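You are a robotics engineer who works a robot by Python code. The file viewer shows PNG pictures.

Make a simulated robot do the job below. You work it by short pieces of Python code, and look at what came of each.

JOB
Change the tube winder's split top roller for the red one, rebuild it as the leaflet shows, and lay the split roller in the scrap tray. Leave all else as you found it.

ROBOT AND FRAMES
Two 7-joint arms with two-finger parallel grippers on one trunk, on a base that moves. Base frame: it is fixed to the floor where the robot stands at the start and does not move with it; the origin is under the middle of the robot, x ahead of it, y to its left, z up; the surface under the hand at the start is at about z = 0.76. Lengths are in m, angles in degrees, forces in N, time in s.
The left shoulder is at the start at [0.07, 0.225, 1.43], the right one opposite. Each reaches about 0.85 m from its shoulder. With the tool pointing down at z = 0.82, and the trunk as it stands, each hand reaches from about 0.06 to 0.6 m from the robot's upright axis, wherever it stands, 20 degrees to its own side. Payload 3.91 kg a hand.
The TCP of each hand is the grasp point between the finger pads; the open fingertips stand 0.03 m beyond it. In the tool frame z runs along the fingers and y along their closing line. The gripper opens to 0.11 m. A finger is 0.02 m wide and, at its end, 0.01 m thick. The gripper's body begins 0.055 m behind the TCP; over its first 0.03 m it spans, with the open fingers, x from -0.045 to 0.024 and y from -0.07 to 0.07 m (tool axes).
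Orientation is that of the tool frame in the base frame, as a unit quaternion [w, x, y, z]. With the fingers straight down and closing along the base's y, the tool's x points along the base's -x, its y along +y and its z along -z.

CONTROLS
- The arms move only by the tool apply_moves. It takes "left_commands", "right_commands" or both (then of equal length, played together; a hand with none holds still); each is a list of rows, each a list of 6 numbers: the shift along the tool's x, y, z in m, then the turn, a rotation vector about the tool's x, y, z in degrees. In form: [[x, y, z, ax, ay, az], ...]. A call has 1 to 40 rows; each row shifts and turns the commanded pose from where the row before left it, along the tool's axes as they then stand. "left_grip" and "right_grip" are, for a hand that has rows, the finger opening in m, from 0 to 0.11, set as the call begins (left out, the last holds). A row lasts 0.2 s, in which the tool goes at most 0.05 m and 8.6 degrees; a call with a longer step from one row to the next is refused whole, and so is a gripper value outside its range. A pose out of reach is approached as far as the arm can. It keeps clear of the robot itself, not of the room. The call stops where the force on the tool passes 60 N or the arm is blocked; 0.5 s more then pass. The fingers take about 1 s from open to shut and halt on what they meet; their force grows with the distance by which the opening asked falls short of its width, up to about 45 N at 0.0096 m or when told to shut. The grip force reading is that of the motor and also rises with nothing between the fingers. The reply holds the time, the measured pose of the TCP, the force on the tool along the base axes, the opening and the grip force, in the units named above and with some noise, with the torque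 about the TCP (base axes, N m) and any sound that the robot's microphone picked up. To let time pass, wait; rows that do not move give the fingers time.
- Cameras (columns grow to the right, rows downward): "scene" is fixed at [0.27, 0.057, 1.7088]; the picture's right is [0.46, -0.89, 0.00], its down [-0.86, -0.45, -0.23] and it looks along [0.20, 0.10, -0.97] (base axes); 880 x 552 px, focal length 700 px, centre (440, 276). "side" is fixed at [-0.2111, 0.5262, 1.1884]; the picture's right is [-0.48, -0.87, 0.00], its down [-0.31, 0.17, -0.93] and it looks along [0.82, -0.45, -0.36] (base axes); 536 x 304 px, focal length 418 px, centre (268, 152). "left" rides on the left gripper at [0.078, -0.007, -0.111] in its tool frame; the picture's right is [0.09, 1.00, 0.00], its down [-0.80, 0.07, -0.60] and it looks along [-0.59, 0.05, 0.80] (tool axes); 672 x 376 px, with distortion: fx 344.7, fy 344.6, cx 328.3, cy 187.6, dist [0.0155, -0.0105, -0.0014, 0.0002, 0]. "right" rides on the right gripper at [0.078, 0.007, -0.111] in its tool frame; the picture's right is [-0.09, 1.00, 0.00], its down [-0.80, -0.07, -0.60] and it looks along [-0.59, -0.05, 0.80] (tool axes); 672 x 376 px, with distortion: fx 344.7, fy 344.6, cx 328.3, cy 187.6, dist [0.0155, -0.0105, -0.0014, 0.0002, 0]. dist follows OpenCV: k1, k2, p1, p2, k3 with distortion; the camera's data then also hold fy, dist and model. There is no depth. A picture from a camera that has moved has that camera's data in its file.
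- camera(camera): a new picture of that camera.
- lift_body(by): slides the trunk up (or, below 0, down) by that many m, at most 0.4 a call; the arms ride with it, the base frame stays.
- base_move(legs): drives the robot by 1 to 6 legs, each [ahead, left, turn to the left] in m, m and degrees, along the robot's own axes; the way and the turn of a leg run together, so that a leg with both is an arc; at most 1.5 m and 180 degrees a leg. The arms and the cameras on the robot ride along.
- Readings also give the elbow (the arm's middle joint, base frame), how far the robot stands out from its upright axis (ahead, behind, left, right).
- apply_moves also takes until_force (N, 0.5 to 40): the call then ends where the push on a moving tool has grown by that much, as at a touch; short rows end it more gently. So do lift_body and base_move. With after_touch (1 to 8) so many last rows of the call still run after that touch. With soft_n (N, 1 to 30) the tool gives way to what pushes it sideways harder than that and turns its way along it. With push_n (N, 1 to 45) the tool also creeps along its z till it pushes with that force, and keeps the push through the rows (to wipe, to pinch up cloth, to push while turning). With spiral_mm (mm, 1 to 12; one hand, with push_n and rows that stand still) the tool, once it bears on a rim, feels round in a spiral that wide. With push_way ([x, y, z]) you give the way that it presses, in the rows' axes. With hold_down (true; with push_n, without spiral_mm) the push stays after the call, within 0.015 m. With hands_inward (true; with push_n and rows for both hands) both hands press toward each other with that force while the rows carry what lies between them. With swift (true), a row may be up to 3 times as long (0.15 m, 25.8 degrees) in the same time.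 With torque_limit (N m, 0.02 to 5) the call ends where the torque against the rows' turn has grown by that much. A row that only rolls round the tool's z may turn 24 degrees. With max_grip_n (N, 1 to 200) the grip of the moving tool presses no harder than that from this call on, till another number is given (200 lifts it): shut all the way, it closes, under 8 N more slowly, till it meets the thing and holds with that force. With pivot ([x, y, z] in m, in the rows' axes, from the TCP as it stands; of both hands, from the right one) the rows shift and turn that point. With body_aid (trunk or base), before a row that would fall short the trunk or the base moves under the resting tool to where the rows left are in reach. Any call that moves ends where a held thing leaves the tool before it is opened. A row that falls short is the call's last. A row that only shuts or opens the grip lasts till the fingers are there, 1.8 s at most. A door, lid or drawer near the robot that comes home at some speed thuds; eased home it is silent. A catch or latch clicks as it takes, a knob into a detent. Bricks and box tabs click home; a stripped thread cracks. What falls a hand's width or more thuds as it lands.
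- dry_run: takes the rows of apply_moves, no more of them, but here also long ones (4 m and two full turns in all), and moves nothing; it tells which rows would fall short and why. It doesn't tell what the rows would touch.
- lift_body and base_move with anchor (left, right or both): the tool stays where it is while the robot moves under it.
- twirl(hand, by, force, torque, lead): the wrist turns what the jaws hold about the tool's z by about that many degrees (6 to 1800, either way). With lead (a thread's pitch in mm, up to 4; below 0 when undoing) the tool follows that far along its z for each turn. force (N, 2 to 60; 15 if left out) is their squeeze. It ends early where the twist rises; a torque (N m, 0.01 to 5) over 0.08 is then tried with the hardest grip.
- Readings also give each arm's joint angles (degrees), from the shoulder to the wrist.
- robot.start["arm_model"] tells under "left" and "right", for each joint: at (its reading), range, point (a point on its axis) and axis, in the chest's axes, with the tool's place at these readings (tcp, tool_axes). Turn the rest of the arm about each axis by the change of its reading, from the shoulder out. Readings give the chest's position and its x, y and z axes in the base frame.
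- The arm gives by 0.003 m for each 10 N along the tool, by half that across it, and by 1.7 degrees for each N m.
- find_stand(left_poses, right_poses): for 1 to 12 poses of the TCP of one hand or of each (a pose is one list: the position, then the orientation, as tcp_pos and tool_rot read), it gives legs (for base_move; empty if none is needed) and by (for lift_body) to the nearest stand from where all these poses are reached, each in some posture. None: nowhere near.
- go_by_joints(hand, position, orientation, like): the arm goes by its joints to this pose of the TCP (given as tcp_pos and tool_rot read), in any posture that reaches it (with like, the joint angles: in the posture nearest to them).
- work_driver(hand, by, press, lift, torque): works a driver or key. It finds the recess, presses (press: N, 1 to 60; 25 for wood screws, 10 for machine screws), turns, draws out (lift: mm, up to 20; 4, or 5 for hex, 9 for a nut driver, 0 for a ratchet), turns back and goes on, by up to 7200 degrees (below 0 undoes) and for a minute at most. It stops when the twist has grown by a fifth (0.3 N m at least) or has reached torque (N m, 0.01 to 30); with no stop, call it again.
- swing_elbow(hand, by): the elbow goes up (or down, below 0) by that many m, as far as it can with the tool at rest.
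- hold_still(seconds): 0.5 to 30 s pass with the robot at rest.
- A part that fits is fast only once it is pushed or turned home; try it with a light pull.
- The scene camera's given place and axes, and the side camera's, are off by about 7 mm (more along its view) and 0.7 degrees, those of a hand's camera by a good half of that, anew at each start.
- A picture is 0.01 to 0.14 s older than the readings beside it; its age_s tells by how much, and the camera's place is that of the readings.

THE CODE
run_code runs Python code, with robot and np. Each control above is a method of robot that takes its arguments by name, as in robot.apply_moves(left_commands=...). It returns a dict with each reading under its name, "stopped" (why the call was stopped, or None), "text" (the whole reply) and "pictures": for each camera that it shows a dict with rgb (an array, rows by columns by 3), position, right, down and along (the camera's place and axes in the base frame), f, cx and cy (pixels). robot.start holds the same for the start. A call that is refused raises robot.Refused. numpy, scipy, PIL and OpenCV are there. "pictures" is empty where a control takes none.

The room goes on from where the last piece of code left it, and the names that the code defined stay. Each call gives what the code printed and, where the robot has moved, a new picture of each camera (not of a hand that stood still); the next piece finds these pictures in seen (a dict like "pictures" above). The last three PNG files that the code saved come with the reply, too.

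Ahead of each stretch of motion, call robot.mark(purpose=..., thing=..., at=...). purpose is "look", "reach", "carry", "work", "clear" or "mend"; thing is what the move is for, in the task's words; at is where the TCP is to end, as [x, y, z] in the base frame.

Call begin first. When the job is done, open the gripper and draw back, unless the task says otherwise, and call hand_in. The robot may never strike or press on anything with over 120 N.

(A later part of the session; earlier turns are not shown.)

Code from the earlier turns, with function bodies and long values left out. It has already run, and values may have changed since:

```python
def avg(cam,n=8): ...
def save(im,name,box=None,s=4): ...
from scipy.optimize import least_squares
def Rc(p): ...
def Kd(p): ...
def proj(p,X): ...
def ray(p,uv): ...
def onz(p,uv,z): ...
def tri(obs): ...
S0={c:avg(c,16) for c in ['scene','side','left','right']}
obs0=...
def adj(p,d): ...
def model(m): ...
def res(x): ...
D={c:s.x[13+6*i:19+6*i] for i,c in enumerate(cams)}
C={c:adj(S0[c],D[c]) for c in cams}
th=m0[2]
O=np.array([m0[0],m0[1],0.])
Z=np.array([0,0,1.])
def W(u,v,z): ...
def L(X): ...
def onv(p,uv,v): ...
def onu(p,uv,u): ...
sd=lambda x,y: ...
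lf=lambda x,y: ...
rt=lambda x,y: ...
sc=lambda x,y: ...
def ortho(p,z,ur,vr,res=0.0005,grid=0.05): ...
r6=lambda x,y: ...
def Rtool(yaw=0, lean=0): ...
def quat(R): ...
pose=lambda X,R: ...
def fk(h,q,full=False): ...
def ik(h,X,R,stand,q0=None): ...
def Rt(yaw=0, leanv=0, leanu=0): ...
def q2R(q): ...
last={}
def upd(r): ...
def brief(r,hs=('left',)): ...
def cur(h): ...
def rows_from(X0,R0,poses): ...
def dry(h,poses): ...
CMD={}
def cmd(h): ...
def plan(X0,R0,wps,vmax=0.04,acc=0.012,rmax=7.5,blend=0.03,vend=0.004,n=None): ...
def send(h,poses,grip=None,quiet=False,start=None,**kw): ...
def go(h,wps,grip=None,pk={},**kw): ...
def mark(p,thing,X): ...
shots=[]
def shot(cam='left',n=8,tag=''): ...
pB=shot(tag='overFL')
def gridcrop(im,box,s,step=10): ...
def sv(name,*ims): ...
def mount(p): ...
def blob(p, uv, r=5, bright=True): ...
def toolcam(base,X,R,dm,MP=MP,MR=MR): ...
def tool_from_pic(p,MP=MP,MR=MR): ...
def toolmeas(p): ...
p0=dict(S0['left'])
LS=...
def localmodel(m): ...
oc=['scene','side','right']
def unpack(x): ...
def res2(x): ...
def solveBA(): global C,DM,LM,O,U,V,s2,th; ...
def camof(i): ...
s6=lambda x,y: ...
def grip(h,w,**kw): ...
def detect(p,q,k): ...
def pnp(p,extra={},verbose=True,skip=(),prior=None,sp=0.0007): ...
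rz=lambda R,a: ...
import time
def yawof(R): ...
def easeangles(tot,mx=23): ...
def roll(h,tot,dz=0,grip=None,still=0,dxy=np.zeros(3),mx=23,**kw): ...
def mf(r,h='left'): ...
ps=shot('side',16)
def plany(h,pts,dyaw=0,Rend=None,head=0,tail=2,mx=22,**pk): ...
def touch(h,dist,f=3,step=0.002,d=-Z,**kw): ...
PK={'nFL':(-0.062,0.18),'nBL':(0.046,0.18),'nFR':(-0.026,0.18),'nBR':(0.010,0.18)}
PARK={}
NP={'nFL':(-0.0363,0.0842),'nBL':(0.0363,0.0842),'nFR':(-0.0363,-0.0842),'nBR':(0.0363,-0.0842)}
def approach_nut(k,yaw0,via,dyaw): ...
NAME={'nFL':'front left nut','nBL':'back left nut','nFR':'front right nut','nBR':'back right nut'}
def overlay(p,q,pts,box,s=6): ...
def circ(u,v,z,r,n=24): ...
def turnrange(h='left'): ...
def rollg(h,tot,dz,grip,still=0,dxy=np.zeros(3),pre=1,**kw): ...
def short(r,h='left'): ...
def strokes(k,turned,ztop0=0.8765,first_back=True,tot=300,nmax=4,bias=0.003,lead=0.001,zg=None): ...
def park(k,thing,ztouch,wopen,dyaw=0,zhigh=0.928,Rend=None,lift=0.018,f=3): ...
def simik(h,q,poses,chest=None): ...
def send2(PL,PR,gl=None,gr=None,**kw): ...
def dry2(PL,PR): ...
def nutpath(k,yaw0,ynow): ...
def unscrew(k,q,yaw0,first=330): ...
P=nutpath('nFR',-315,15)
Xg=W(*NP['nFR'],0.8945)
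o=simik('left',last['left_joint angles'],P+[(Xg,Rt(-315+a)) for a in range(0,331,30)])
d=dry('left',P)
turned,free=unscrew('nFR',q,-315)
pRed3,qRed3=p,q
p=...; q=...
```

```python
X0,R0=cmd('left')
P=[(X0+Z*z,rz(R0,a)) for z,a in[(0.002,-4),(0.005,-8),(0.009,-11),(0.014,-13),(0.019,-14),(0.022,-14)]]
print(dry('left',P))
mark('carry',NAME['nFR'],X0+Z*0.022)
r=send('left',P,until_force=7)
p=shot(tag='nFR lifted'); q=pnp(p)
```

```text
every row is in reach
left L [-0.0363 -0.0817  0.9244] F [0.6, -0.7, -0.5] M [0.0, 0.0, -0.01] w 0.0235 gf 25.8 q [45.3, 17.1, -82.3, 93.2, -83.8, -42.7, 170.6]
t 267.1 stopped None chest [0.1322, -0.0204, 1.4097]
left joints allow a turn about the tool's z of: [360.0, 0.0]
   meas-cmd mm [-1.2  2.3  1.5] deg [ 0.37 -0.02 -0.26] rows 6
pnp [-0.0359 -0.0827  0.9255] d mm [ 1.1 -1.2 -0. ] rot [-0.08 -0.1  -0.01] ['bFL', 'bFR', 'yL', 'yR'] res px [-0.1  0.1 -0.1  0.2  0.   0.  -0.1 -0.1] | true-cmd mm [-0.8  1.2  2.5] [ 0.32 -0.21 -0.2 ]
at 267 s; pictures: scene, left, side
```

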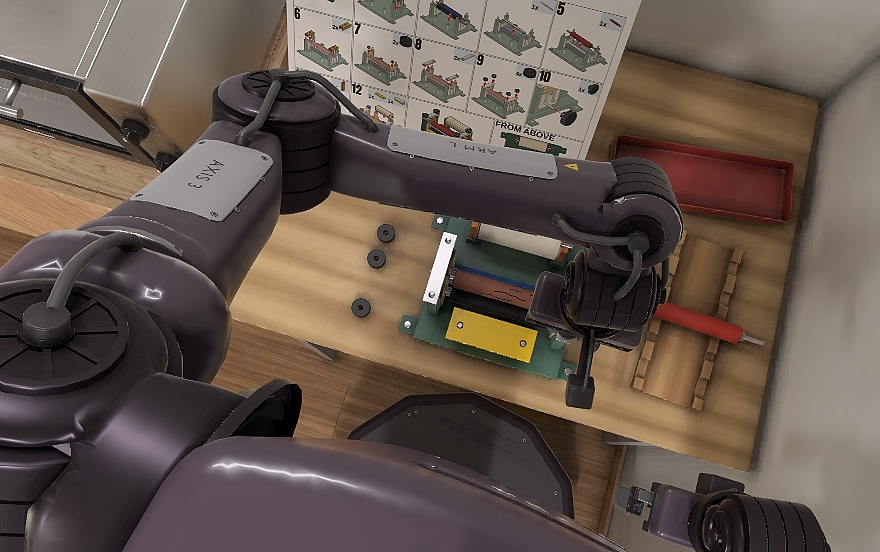

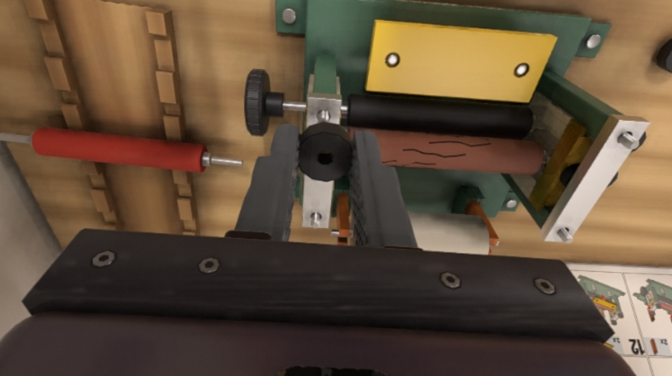

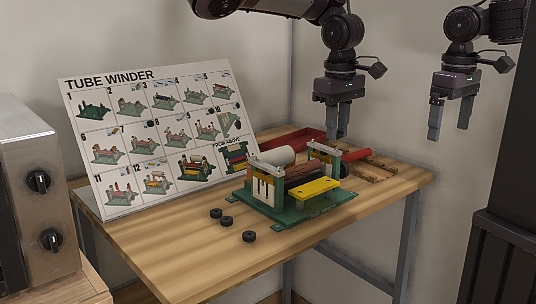

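```python
pRed4,qRed4=p,q
def park(k,thing,ztouch,wopen,dyaw=0,zhigh=0.928,Rend=None,lift=0.018,f=3,pre=0.008):
    X0,R0=cmd('left'); u,v=PK[k]
    if lift>0:
        zh=max(zhigh,X0[2]+lift+0.008); via=[(np.r_[X0[:2],zh],max(0.008,zh-X0[2]-lift))]
    else: zh=max(zhigh,X0[2]); via=[]
    P=plany('left',via+[(W(u,v,zh),0.04),W(u,v,ztouch+pre)],dyaw,Rend=Rend,head=2 if lift>0 else 0,tail=2,mx=8 if abs(dyaw)<60 else 18)
    d=dry('left',P); assert 'every row' in d,d
    mark('carry',thing,W(u,v,ztouch))
    r=send('left',P,quiet=True,**({'swift':True} if abs(dyaw)>=60 else {})); short(r)
    assert not r['stopped']
    r=touch('left',pre+0.008,f=f,quiet=True); short(r)
    assert r['stopped'],'no touch'
    p0=shot(tag=k+' down')
    mark('clear',thing,cmd('left')[0]+Z*0.03)
    r=upd(robot.apply_moves(left_commands=[[0]*6],left_grip=wopen)); short(r)
    p=shot(tag=k+' released'); q=pnp(p)
    PARK[k]=dict(T=q['T'],p=p,p0=p0,q=q,cmd=cmd('left'))
    CMD['left']=(q['T'][0],cmd('left')[1])
    return p,q
CMD['left']=q['T']
p,q=park('nFR',NAME['nFR'],0.792,0.038,lift=0,Rend=Rt(0))
def hover(thing,X,Xend,w,zh=0.93,R=None,dyaw=0):
    X0=cmd('left')[0]; R=Rt(0) if R is None else R
    P=plany('left',[(np.r_[X0[:2],zh],0.04),(np.r_[X[:2],zh],0.025),X],dyaw,Rend=R,head=2,tail=1,mx=8 if abs(dyaw)<60 else 18)
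    d=dry('left',P); assert 'every row' in d,d
    mark('reach',thing,Xend)
    r=send('left',P,w,quiet=True,**({'swift':True} if abs(dyaw)>=60 else {})); short(r)
    p=shot(tag=thing+' hover'); q=pnp(p); return p,q
p,q=hover('left bridge',W(0,0.0842,0.908),W(0,0.0842,0.886),0.034,zh=0.925)
def box(u,v,z,du,dv): return [W(u+a*du,v+b*dv,z) for a in(-1,1) for b in(-1,1)]
sv('a.png',overlay(p,q,box(0,0.0842,0.8625,0.046,0.009)+circ(-0.0363,0.0842,0.873,0.003,8)+circ(0.0363,0.0842,0.873,0.003,8),(260,30,390,220),6))
```

```text
t 271.2 [-0.0268  0.1802  0.8004] F [-0.4  0.1  0.6] M [-0.03, -0.02, 0.02] w 0.0235 q [34.6, 55.6, -92.6, 94.3, -38.9, -31.1, 125.4]  []
  t 272.9 [-0.0268  0.1811  0.7914] F [0.6 0.2 0.4] M [-0.01, 0.04, 0.03] w 0.0235 q [35.4, 54.6, -94.7, 92.6, -37.4, -30.3, 125.3] stopped in row 6 (left hand): the force on the tool changed by as much as was asked; the commanded pose now lies on the row's line, as far along as the tool got []
  t 273.6 [-0.0274  0.18    0.7909] F [-0.15  0.1   0.14] M [-0.03, -0.03, 0.0] w 0.0382 q [35.4, 54.5, -94.7, 92.5, -37.5, -30.2, 125.4]  []
pnp [-0.0272  0.1802  0.7918] d mm [0.5 0.2 0.1] rot [ 0.   -0.01  0.01] ['bFL'] res px [0.  0.1] | true-cmd mm [-1.2  0.2  0.4] [0.03 0.29 0.19]
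  t 276.2 [0.0008 0.0837 0.908 ] F [-0.8 -0.4 -1. ] M [0.02, -0.02, 0.01] w 0.0344 q [46.1, 47.7, -86.0, 106.1, -67.6, -35.0, 151.3]  []
pnp [0.     0.0828 0.9086] d mm [-0.2 -0.5  0.3] rot [-0.06 -0.01 -0.04] ['bBR'] res px [-0.1 -0. ] | true-cmd mm [ 0.  -1.4  0.6] [-0.08  0.32  0.1 ]
at 276 s; pictures: scene, left, side, a.png
```

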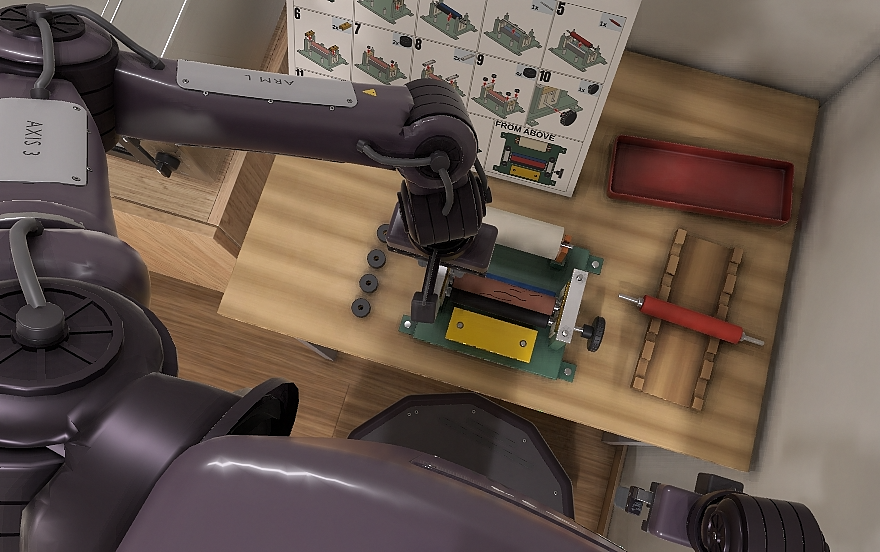

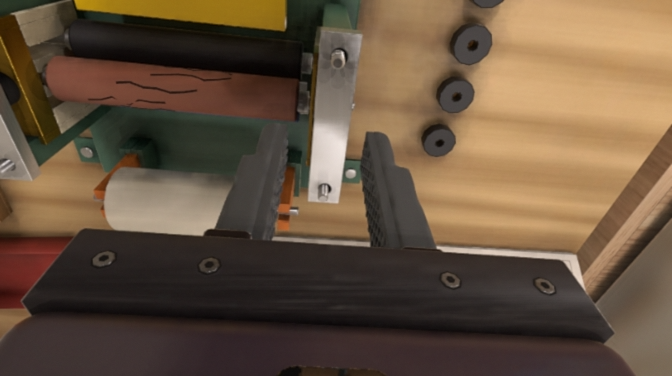

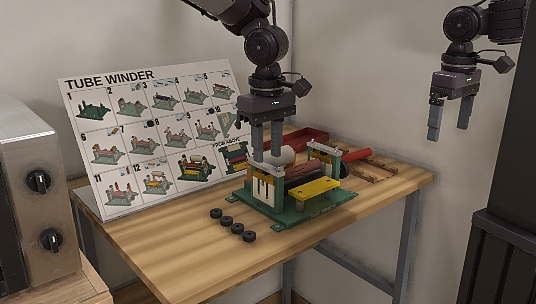

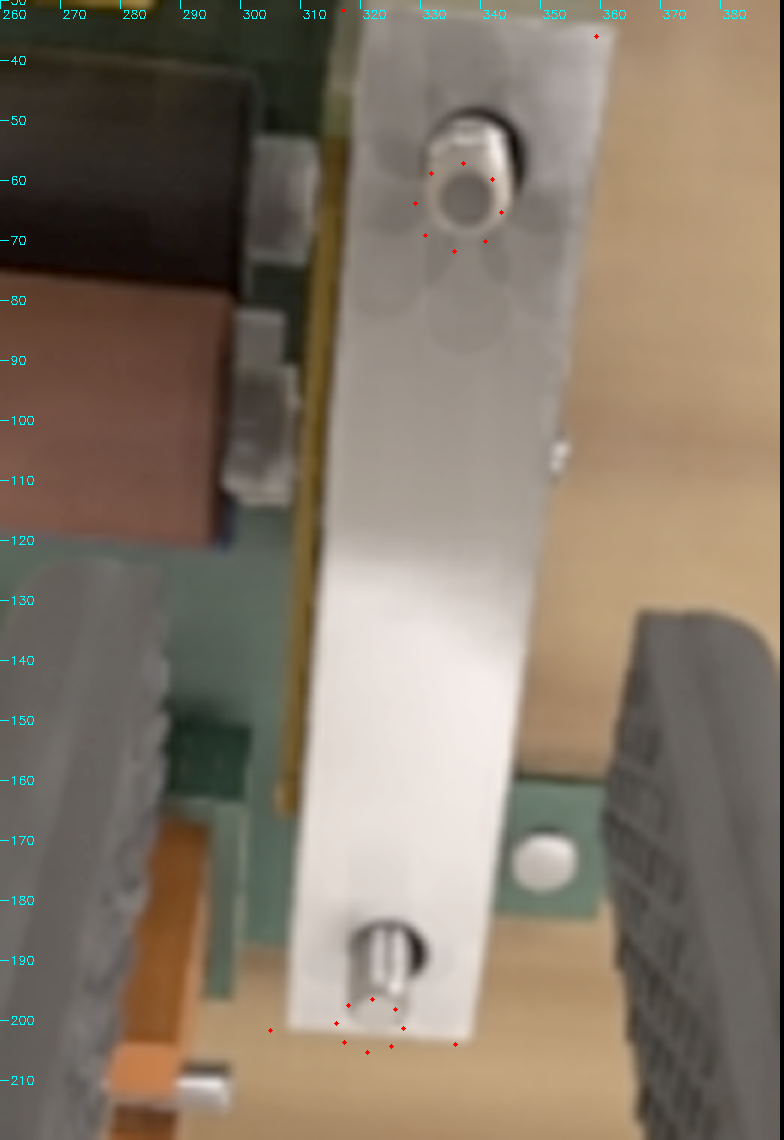

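```python
pBrL,qBrL=p,q
sv('a.png',gridcrop(pRed4['rgb'],(290,85,360,235),7),gridcrop(pRed4['rgb'],(520,105,660,255),7))
sv('b.png',gridcrop(pRed4['rgb'],(0,110,260,190),6))
sv('c.png',gridcrop(pBrL['rgb'],(0,0,130,190),6))
```

```text
at 276 s; pictures: a.png, b.png, c.png
```

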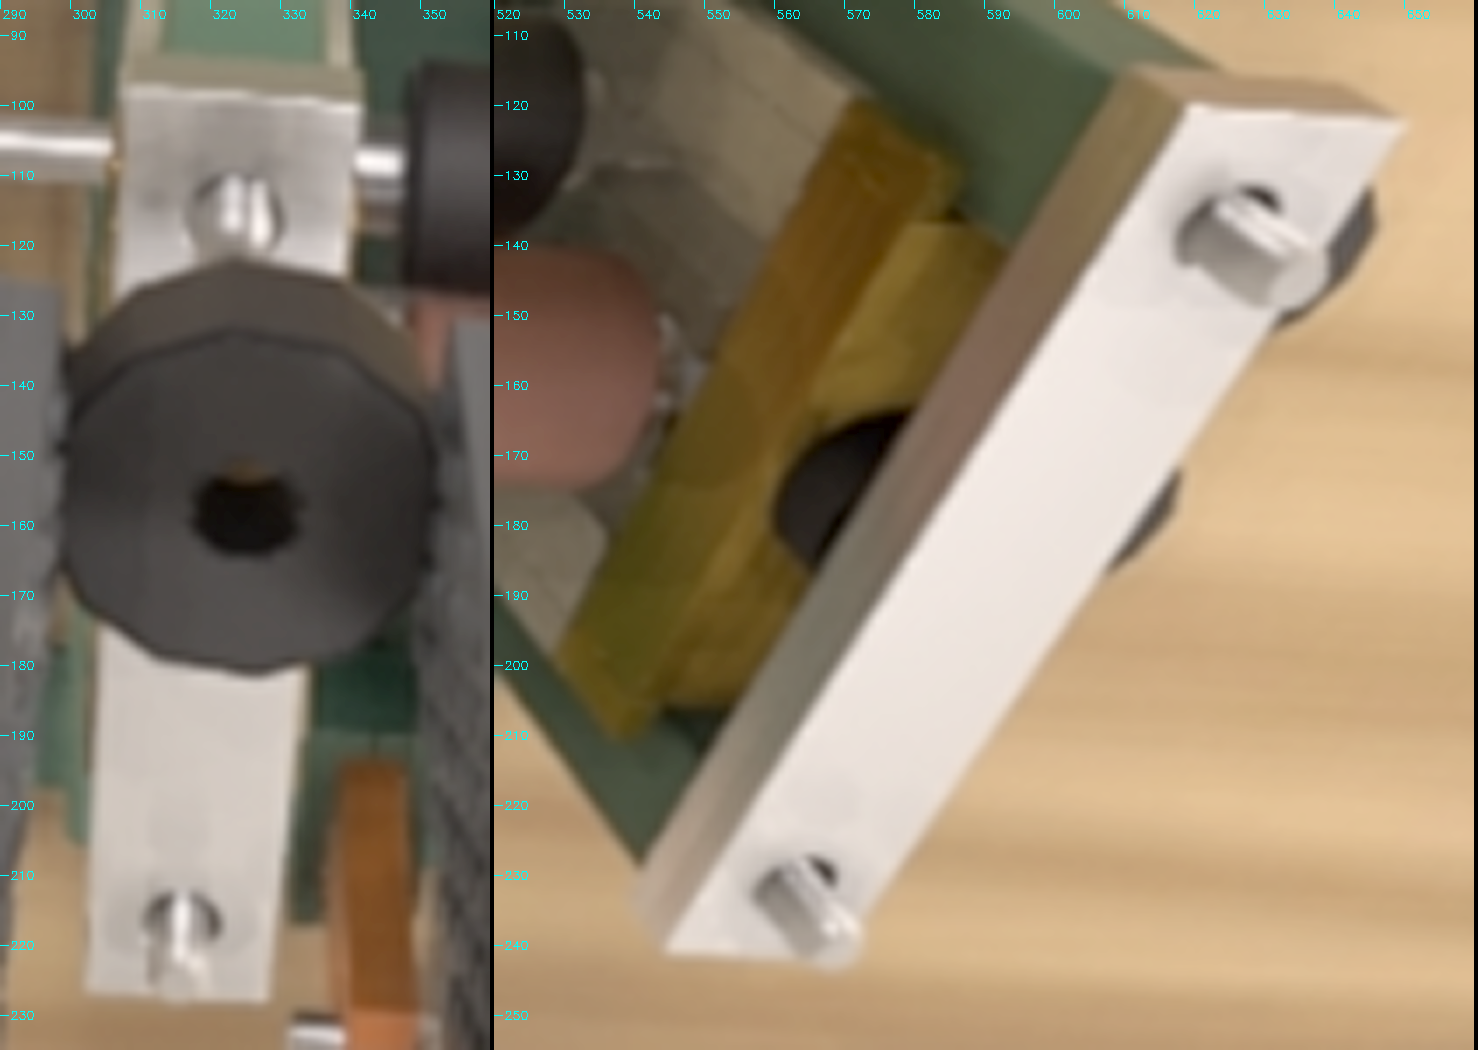

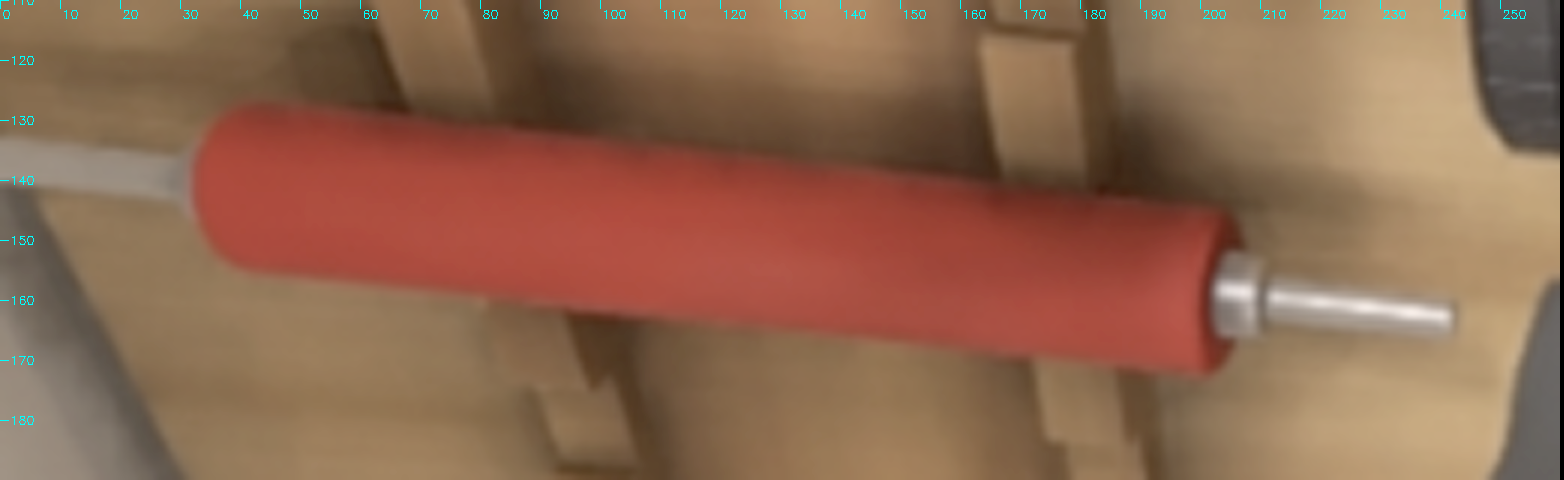

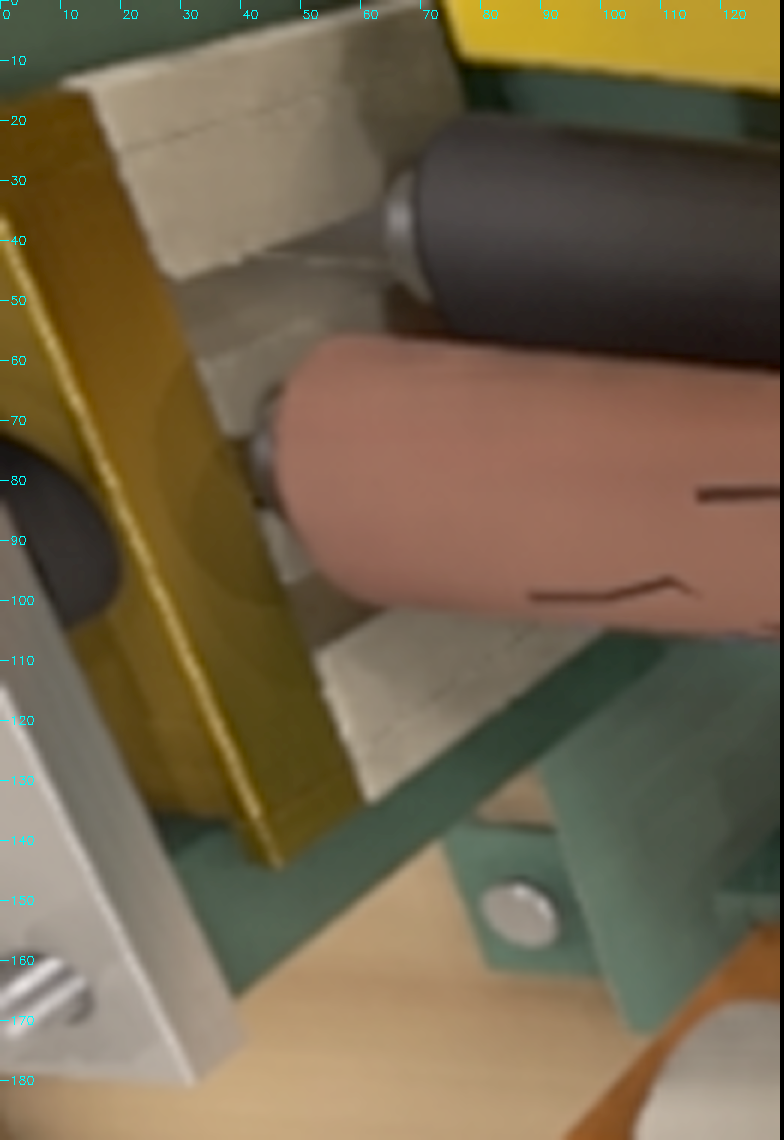

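```python
def localmodel(m):
    zb,bw,bF,bB,nw,nd,zn,yw,yd,zy,cw,cF,cB=m[:13]; zs=ZS[0]
    return dict(bBL=(bB,bw,zb),bBR=(bB,-bw,zb),bFL=(bF,bw,zb),bFR=(bF,-bw,zb),nBL=(nd,nw,zn),nBR=(nd,-nw,zn),nFL=(-nd,nw,zn),nFR=(-nd,-nw,zn),yL=(yd,yw,zy),yR=(yd,-yw,zy),cBL=(cB,cw,zy),cBR=(cB,-cw,zy),cFL=(cF,cw,zy),cFR=(cF,-cw,zy),
      sBL=(nd,nw,zs),sBR=(nd,-nw,zs),sFL=(-nd,nw,zs),sFR=(-nd,-nw,zs))
ZS=[0.872]; LM=localmodel(s2.x[3:16])
bytag={p['tag']:p for p in shots}
man={'nutFL gripped':dict(nFL=(325,156.8)),'nBL hover':dict(nBL=(326,143.2)),'nBR hover':dict(nBR=(326.2,141.2)),'nFR hover':dict(nFR=(328.6,142.2)),
 'nFR lifted':dict(sFL=(634.7,144.3),sBL=(568.4,240),sBR=(315.4,224.7)),'left bridge hover':dict(sFL=(337.6,63.3),sBL=(322.7,197.8),bBL=(350.8,173.6))}
LS=LS[:3]
for t in['nutFL gripped','nutFL turned','nutFL twirled','nutFL lifted','nBL hover','nBR hover','nBR free','nFR hover','nFR free','nFR lifted','left bridge hover']:
    qq=pnp(bytag[t],man.get(t,{}),verbose=False); LS.append((bytag[t],qq['ob']))
def res3(x):
    ZS[0]=x[-1]; return res2(x[:-1])
x0=np.r_[s2.x[:60],np.zeros(6*(len(LS)-3)),0.872]
t0=time.time(); s3=least_squares(res3,x0,x_scale=0.01,loss='soft_l1',f_scale=2); x=s3.x
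sd_=np.sqrt(np.diag(np.linalg.inv(s3.jac.T@s3.jac)))
print(time.time()-t0,'cost',s3.cost,len(s3.fun),'pose',x[:2],np.degrees(x[2]),'old',O,np.degrees(th)); print(x[3:16],x[-1],'\n',sd_[3:16],sd_[-1]); print('mount',x[34:37],np.degrees(x[37:40]),sd_[34:37],'fing',x[40:42])
for i in range(len(LS)): print(LS[i][0].get('tag'),(x[42+6*i:45+6*i]*1000).round(1),np.degrees(x[45+6*i:48+6*i]).round(2),list(LS[i][1]))
print(np.abs(s3.fun).max())
```

```text
5.1860737800598145 cost 48.504720173705046 300 pose [0.4707 0.0737] 10.933291338132918 old [0.4719 0.0729 0.    ] 10.959335571826628
[ 0.7661  0.1122 -0.0658  0.088   0.084   0.0361  0.8774  0.0419 -0.0539
  0.8115  0.0562 -0.0758 -0.033 ] 0.8716498595656001 
 [0.0006 0.0002 0.0002 0.0003 0.0002 0.0001 0.0005 0.0001 0.0002 0.0005
 0.0002 0.0003 0.0002] 0.0006026944209988525
mount [ 0.0016  0.0008 -0.0003] [-0.22   -0.3196  0.1996] [0.0004 0.0002 0.0005] fing [0.0097 0.0008]
None [-0.8  0.7  0.1] [-0.   -0.08  0.07] ['bBL', 'bBR', 'nFL']
afterbase [-0.4  0.2 -0.6] [ 0.09 -0.02  0.01] ['bBL', 'bBR', 'nFL']
overFL [0.4 0.1 0.2] [-0.02  0.04 -0.08] ['bFL', 'bBL', 'bBR', 'yR', 'yL', 'nBL', 'nBR', 'nFL', 'cFL', 'cBL', 'cBR']
nutFL gripped [ 0.2 -0.3  0.4] [-0.04  0.08 -0.  ] ['bFL', 'bFR', 'yL', 'yR', 'nFL']
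nutFL turned [ 0.6  0.  -0.6] [-0.02  0.01 -0.01] ['bBL', 'yL']
nutFL twirled [ 0.3 -0.2 -0.3] [-0.02 -0.04 -0.05] ['bFL', 'yR']
nutFL lifted [-0.  -0.4  0.2] [-0.03  0.    0.  ] ['bFL', 'yR']
nBL hover [-0.3  0.   0.4] [-0.06  0.02  0.02] ['bBL', 'yL', 'yR', 'nBL']
nBR hover [-0.8 -0.1 -0.1] [-0.05 -0.   -0.01] ['bBR', 'yL', 'nBR']
nBR free [-0.  -0.5  0.3] [-0.02  0.01 -0.04] ['bBR', 'yL']
nFR hover [ 0.4 -0.1 -0. ] [-0.04 -0.01 -0.09] ['bBR', 'yL', 'yR', 'nFR']
nFR free [ 0.   0.4 -0.2] [-0.02 -0.03  0.03] ['bFL', 'bFR', 'yL', 'yR']
nFR lifted [0.9 0.2 0. ] [ 0.02 -0.03  0.05] ['bFL', 'bFR', 'yL', 'yR', 'sFL', 'sBL', 'sBR']
left bridge hover [-0.5 -0.4  0.3] [ 0.03 -0.05  0.01] ['bBR', 'sFL', 'sBL', 'bBL']
2.764628155484848
at 276 s; pictures: none, as the robot has not moved
```

```python
ZS[0]=x[-1]; LM=localmodel(x[3:16]); DM=x[34:40].copy(); th=x[2]; O=np.array([x[0],x[1],0.]);U=np.array([np.cos(th),np.sin(th),0]);V=np.array([-np.sin(th),np.cos(th),0])
for i,c in enumerate(oc): D[c]=x[16+6*i:22+6*i].copy(); C[c]=adj(S0[c],D[c])
NP={'nFL':(-0.0361,0.084),'nBL':(0.0361,0.084),'nFR':(-0.0361,-0.084),'nBR':(0.0361,-0.084)}
qRed4=pnp(pRed4,man['nFR lifted']); qBrL=pnp(pBrL,man['left bridge hover']); c0=pnp(p0,obs0['left']); cB=pnp(pB,LS[2][1])
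for a,b in[((618.7,119.7),(320.5,31)),((650.7,122.4),(362.7,34.2)),((544.2,240.9),(307.8,201.3))]:
    X,e=tri([(qRed4,np.array(a)),(qBrL,np.array(b))]); print(L(X),e)
print('lower inner edge',L(onv(qRed4,[(610,114.3),(539.8,234)],0.0757)))
print('holes',L(onz(qBrL,[(338.8,56.2),(330.3,56),(347.3,56.5),(324.7,188.6)],0.8635)))
print('gold inner',L(onv(qRed4,[(571.5,118.5),(586.5,128),(529,199),(538.5,211)],0.0735)))
print('buffer',L(onz(qRed4,[(560,178)],0.847)))
```

```text
pnp [-0.035  -0.0826  0.9255] d mm [0.9 0.  0. ] rot [ 0.02 -0.03  0.05] ['bFL', 'bFR', 'yL', 'yR', 'sFL', 'sBL', 'sBR'] res px [ 0.2 -0.  -0.1  0.2 -0.  -0.1  0.  -0.2 -0.5 -0.   0.2  0.2  0.2  0.1] | true-cmd mm [ -35.9 -165.7   17.5] [-0.31 -0.05 -0.86]
pnp [0.0006 0.082  0.9087] d mm [-0.5 -0.3  0.3] rot [ 0.03 -0.05  0.01] ['bBR', 'sFL', 'sBL', 'bBL'] res px [ 0.1 -0.  -0.  -0.4  0.   0.3 -0.2  0.1] | true-cmd mm [-0.4 -1.1  0.7] [0.01 0.28 0.15]
pnp [0.0191 0.1872 0.9378] d mm [-0.6  0.8  0.1] rot [-0.   -0.08  0.07] ['bBL', 'bBR', 'nFL'] res px [ 0.2  0.  -0.   0.4  0.  -0.2] | true-cmd mm [ 18.2 104.1  29.8] [ -0.03  -0.04 -10.85]
pnp [-0.0359  0.0802  0.9272] d mm [0.4 0.1 0.2] rot [-0.02  0.04 -0.08] ['bBL', 'bBR', 'bFL', 'yL', 'yR', 'nBL', 'nBR', 'nFL', 'cFL', 'cBL', 'cBR'] res px [ 0.3  0.  -0.3  0.1  0.2 -0.2 -0.1 -0.  -0.1 -0.1  0.1 -0.2  0.1 -0.4
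  0.5  0.5 -0.4  0.8 -0.4 -0.2  0.1 -0.2] | true-cmd mm [-36.9  -3.   19.2] [ 0.23  0.3  -0.42]
[-0.0459  0.0758  0.8628] [array([ 0.2, -0.2]), array([-0.1,  0.3])]
[-0.0461  0.0937  0.8631] [array([ 0.5, -0.7]), array([-0.3,  1. ])]
[0.0457 0.076  0.8634] [array([ 0. , -0.1]), array([-0. ,  0.1])]
lower inner edge [[-0.0457  0.0757  0.8557]
 [ 0.0451  0.0757  0.8572]]
holes [[-0.0367  0.0846  0.8635]
 [-0.0365  0.0809  0.8635]
 [-0.0369  0.0884  0.8635]
 [ 0.0355  0.0849  0.8635]]
gold inner [[-0.0324  0.0735  0.8329]
 [-0.0333  0.0735  0.848 ]
 [ 0.0321  0.0735  0.8336]
 [ 0.0318  0.0735  0.8478]]
buffer [[0.0036 0.0759 0.847 ]]
at 276 s; pictures: none, as the robot has not moved
```

```python
CMD['left']=qBrL['T']
Xg=W(0,0.0844,0.887)
mark('reach','left bridge',Xg)
r=go('left',[(Xg,Rt(0))],quiet=True); short(r)
r=upd(robot.apply_moves(left_commands=[[0]*6],left_grip=0.0,max_grip_n=30)); short(r)
pg=shot(tag='brL gripped')
mark('carry','left bridge',Xg+Z*0.025)
r=touch('left',0.025,f=8,step=0.005,d=Z,quiet=True); short(r)
p=shot(tag='brL lifted'); q=pnp(p)
sv('a.png',gridcrop(pg['rgb'],(270,20,380,250),4),gridcrop(p['rgb'],(270,20,380,250),4))
pd=shot('side',12); sv('b.png',gridcrop(pd['rgb'],(240,135,300,200),12))
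```

```text
t 277.2 [0.0027 0.085  0.8861] F [ 1.1 -0.9 -0.4] M [-0.01, -0.01, 0.02] w 0.0344 q [44.3, 47.0, -87.1, 102.8, -63.1, -36.0, 147.2]  []
  t 278.5 [0.0014 0.0852 0.8871] F [ 0.33 -0.72  0.04] M [-0.02, -0.03, 0.01] w 0.0172 q [44.1, 47.3, -87.1, 103.1, -62.9, -36.2, 147.1]  []
  t 280.0 [0.0018 0.0856 0.911 ] F [ 1.   0.9 -0.2] M [0.01, 0.04, 0.01] w 0.0172 q [47.1, 48.6, -87.1, 107.4, -67.3, -35.1, 151.9]  []
pnp [0.0011 0.0851 0.9115] d mm [-0.5 -0.2 -0.2] rot [-0.    0.05 -0.06] ['bBR'] res px [-0.  -0.1] | true-cmd mm [ 1.1  0.7 -0.5] [ 0.26 -0.09  0.08]
at 280 s; pictures: scene, left, side, a.png, b.png
```

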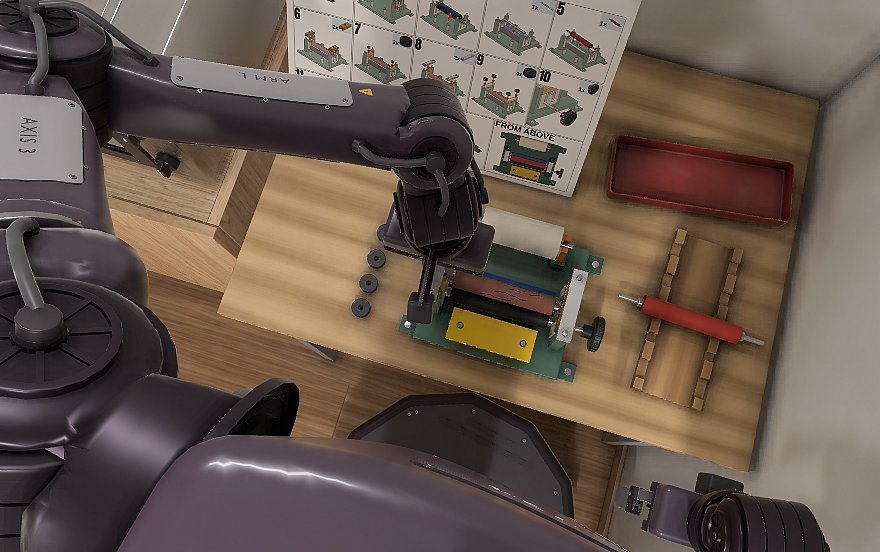

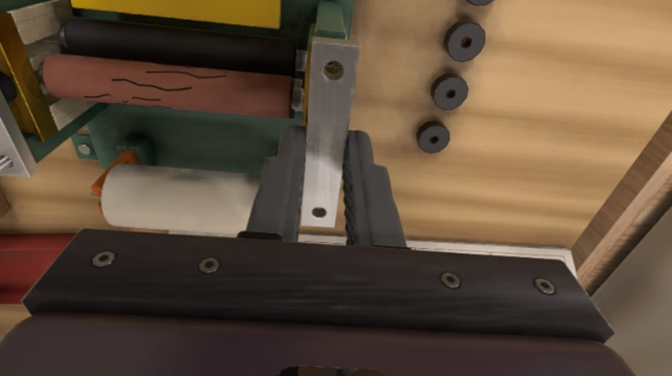

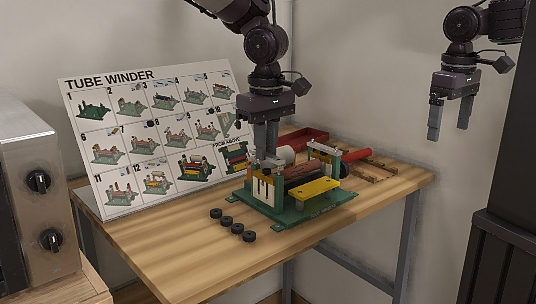

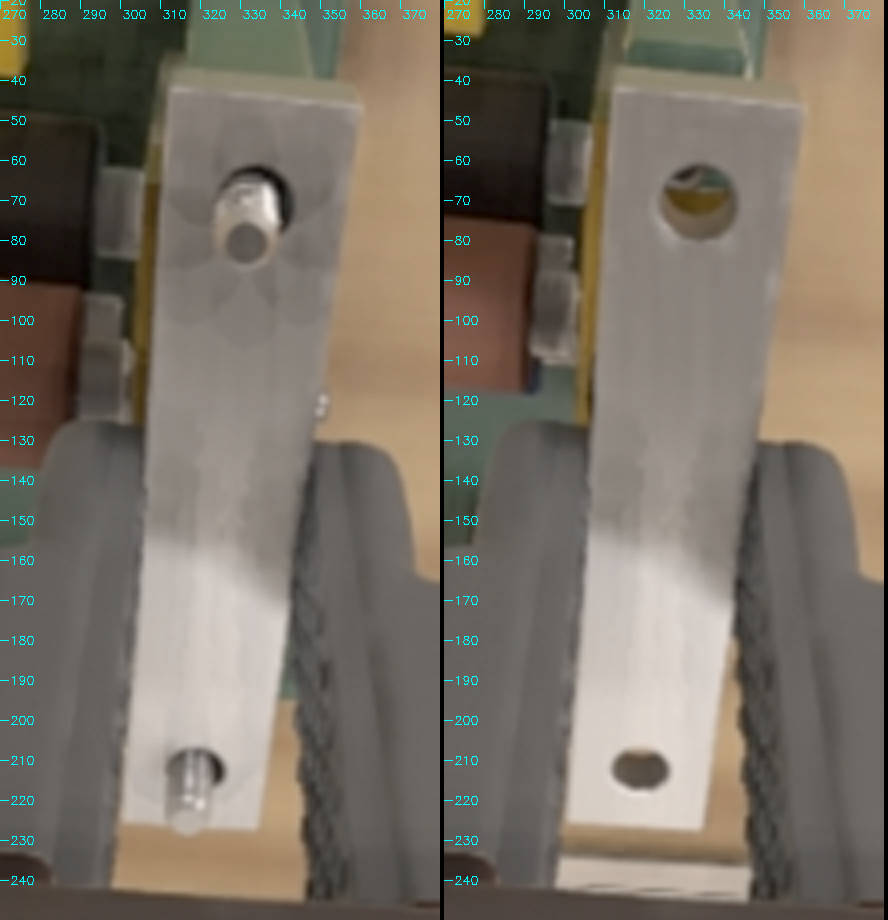

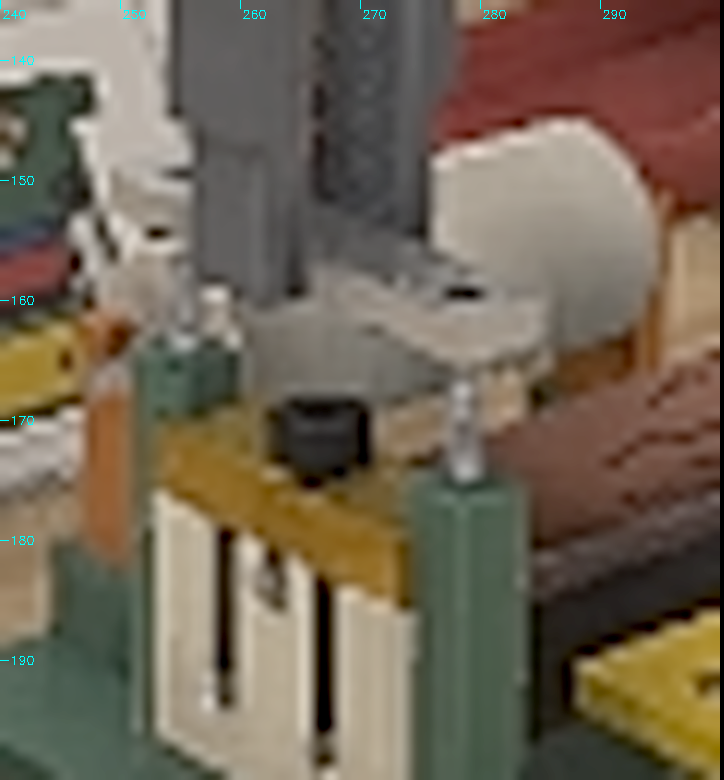

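```python
REF={'brL':dict(pg=pg,pl=p,ql=q)}
PK.update(brL=(0.06,0.234),brR=(-0.045,0.234))
CMD['left']=q['T']
p,q=park('brL','left bridge',0.7915,0.032,lift=0,zhigh=0.912,Rend=Rt(0))
ps=shot('scene',12)
p,q=hover('right bridge',W(0,-0.084,0.908),W(0,-0.084,0.887),0.034,zh=0.925)
sv('a.png',overlay(p,q,box(0,-0.084,0.863,0.046,0.009)+circ(-0.0361,-0.084,0.8716,0.003,8)+circ(0.0361,-0.084,0.8716,0.003,8),(280,15,380,220),5),gridcrop(p['rgb'],(540,20,672,230),5))
sv('b.png',gridcrop(ps['rgb'],(415,220,485,310),10))
```

```text
t 282.9 [0.0604 0.233  0.7987] F [-0.3 -0.8 -0.6] M [0.02, 0.02, 0.01] w 0.0172 q [39.3, 54.9, -89.4, 79.9, -42.5, -19.2, 117.3]  []
  t 284.6 [0.0611 0.2336 0.7901] F [ 0.1  0.5 -0.5] M [0.01, -0.04, 0.03] w 0.0172 q [38.7, 53.8, -89.4, 77.9, -41.7, -18.8, 116.5] stopped in row 6 (left hand): the force on the tool changed by as much as was asked; the commanded pose now lies on the row's line, as far along as the tool got []
  t 285.4 [0.0611 0.2339 0.7902] F [ 0.17 -0.09 -0.23] M [-0.01, -0.03, 0.0] w 0.0321 q [38.7, 53.8, -89.4, 77.8, -41.7, -18.7, 116.5]  []
pnp [0.0605 0.2342 0.7909] d mm [-0.2  0.1 -0.3] rot [ 0.02  0.01 -0.01] ['bBL'] res px [ 0. -0.] | true-cmd mm [0.5 0.2 0.8] [0.06 0.02 0.12]
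  t 290.0 [-0.0001 -0.0837  0.9081] F [0.2 0.3 0.4] M [0.0, 0.01, -0.02] w 0.034 q [50.0, 16.6, -86.6, 86.2, -76.8, -37.3, 165.0]  []
pnp [ 0.0001 -0.0838  0.9085] d mm [ 0.  -0.4 -0.3] rot [-0.04 -0.02  0.01] ['yL'] res px [-0.1 -0. ] | true-cmd mm [0.1 0.2 0.5] [-0.11 -0.02  0.14]
at 290 s; pictures: scene, left, side, a.png, b.png
```

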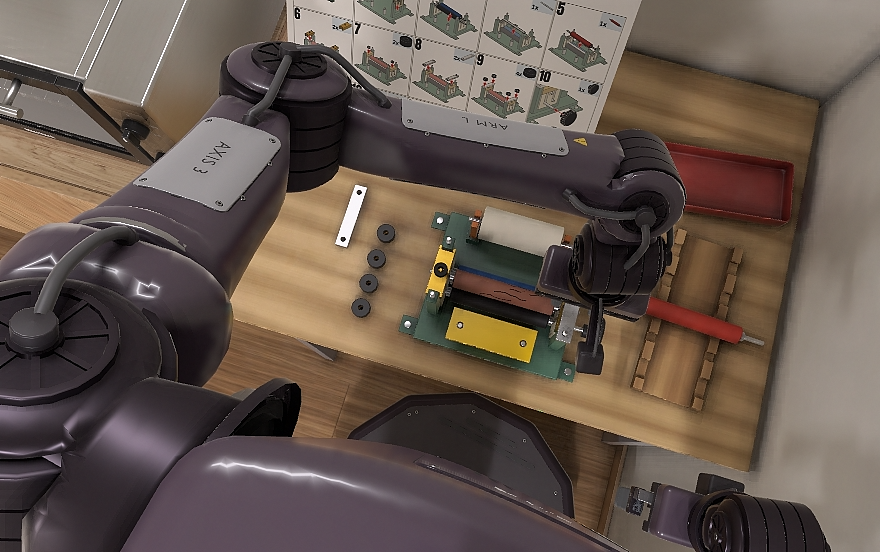

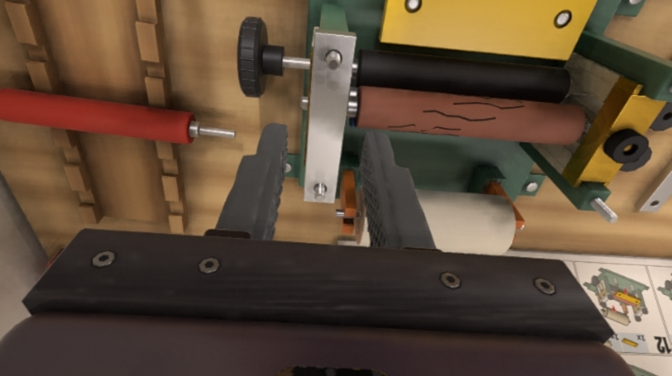

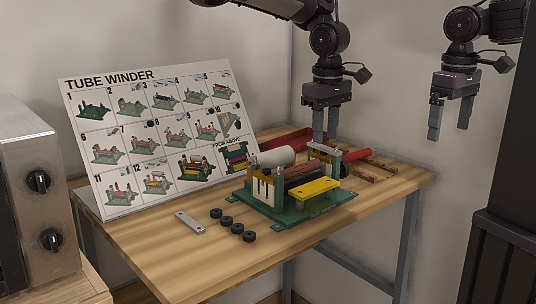

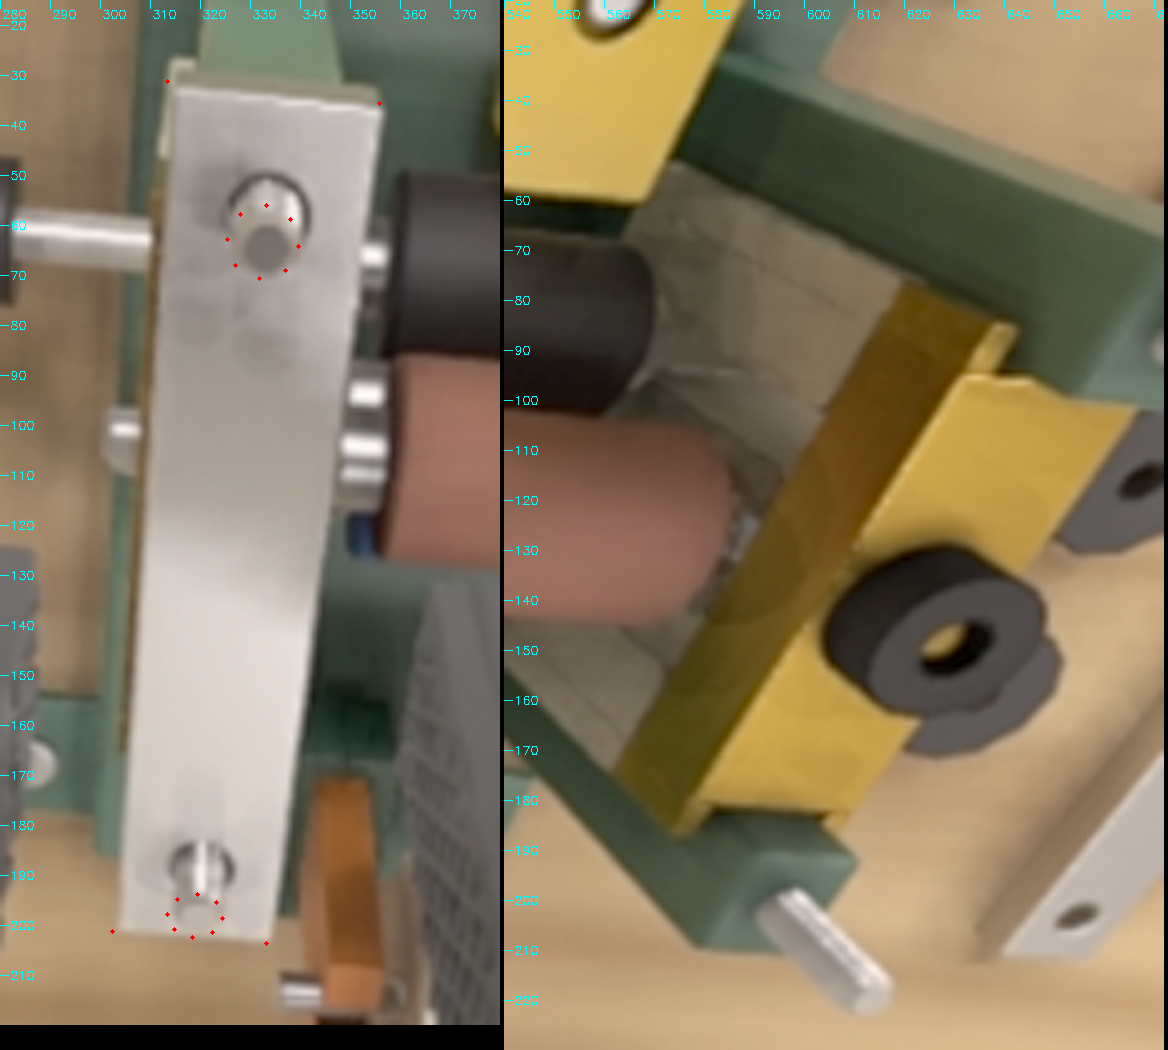

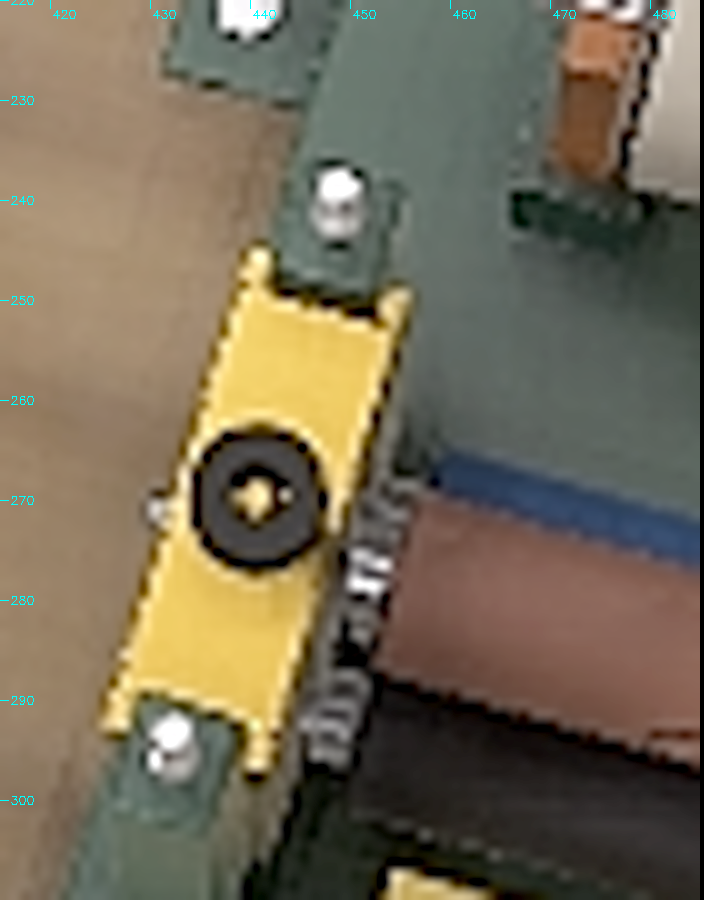

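```python
pBrR=p; q=qBrR=pnp(p,dict(sFR=(332.9,64.2),sBR=(319.2,198.3),sBL=(613.4,218.3)))
print('holes',L(onz(q,[(333.8,57.8),(320.2,189)],0.863)))
CMD['left']=q['T']
Xg=W(0,-0.0839,0.887)
mark('reach','right bridge',Xg)
r=go('left',[(Xg,Rt(0))],quiet=True); short(r)
r=upd(robot.apply_moves(left_commands=[[0]*6],left_grip=0.0,max_grip_n=30)); short(r)
pg=shot(tag='brR gripped')
mark('carry','right bridge',Xg+Z*0.025)
r=touch('left',0.025,f=8,step=0.005,d=Z,quiet=True); short(r)
assert not r['stopped']
p=shot(tag='brR lifted'); q=pnp(p); REF['brR']=dict(pg=pg,pl=p,ql=q)
CMD['left']=q['T']
p,q=park('brR','right bridge',0.7905,0.032,lift=0,zhigh=0.922,Rend=Rt(0),pre=0.006)
p,q=hover('left pressure block',W(0,0.084,0.905),W(0,0.084,0.87),0.034,zh=0.92)
sv('a.png',overlay(p,q,box(0,0.084,0.847,0.0325,0.0105)+circ(-0.0361,0.084,0.8716,0.003,8)+circ(0.0361,0.084,0.8716,0.003,8),(270,15,380,220),6),gridcrop(p['rgb'],(0,0,130,205),6))
```

```text
pnp [-0.0001 -0.0841  0.9088] d mm [-0.3 -0.7  0. ] rot [ 0.03 -0.04 -0.14] ['yL', 'sFR', 'sBR', 'sBL'] res px [-0.3 -0.3 -0.  -0.3  0.4  0.  -0.1  1.2] | true-cmd mm [-0.1 -0.1  0.8] [-0.05 -0.04 -0.01]
holes [[-0.0362 -0.0835  0.863 ]
 [ 0.0362 -0.0838  0.863 ]]
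  t 291.0 [-0.0008 -0.0841  0.8866] F [ 0.8 -0.3 -0.6] M [0.03, 0.02, 0.0] w 0.034 q [48.5, 16.1, -87.9, 82.8, -72.6, -37.9, 161.0]  []
  t 292.4 [-0.0007 -0.0836  0.8867] F [-0.27 -0.05  0.78] M [-0.01, -0.04, 0.04] w 0.0167 q [48.5, 16.0, -87.8, 82.7, -72.7, -37.7, 160.9]  []
  t 293.9 [ 0.0008 -0.0834  0.9112] F [ 0.3 -0.1 -1.1] M [-0.02, 0.01, 0.0] w 0.0167 q [49.7, 16.6, -85.9, 86.3, -77.7, -37.4, 165.0]  []
pnp [ 0.0001 -0.0837  0.9116] d mm [-0.3 -0.1 -0.1] rot [-0.01  0.01  0.02] ['yL'] res px [-0.  -0.1] | true-cmd mm [ 0.1  0.2 -0.4] [0.07 0.19 0.18]
  t 298.1 [-0.0442  0.2349  0.7943] F [ 0.3  0.6 -0.5] M [0.0, 0.01, 0.04] w 0.0167 q [32.8, 62.6, -96.0, 95.0, -31.0, -27.2, 119.3]  []
  t 299.3 [-0.0437  0.2348  0.7905] F [-0.2 -0.4 -0.6] M [-0.01, 0.0, -0.03] w 0.0167 q [32.6, 62.1, -96.0, 94.2, -30.7, -26.9, 119.1] stopped in row 4 (left hand): the force on the tool changed by as much as was asked; the commanded pose now lies on the row's line, as far along as the tool got []
  t 300.1 [-0.0426  0.2347  0.791 ] F [-0.07  0.12 -0.1 ] M [0.02, -0.02, 0.02] w 0.0319 q [32.7, 62.1, -95.9, 94.2, -30.9, -26.9, 119.1]  []
pnp [-0.0428  0.2339  0.7911] d mm [ 0.5 -0.1  0.3] rot [-0.02 -0.01  0.03] ['bFL'] res px [-0.   0.1] | true-cmd mm [ 2.2 -0.1  0.6] [-0.1  -0.18  0.02]
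  t 303.0 [-0.0019  0.0845  0.9057] F [ 0.2 -0.4 -0.7] M [-0.03, 0.0, -0.02] w 0.0342 q [45.5, 48.6, -86.2, 106.8, -66.3, -35.6, 150.2]  []
pnp [-0.002   0.0843  0.906 ] d mm [-0.2 -0.2 -0.1] rot [-0.02  0.01 -0.01] ['bBL'] res px [-0.1 -0.1] | true-cmd mm [-2.   0.3  1. ] [-0.2  -0.06 -0.15]
at 303 s; pictures: scene, left, side, a.png
```

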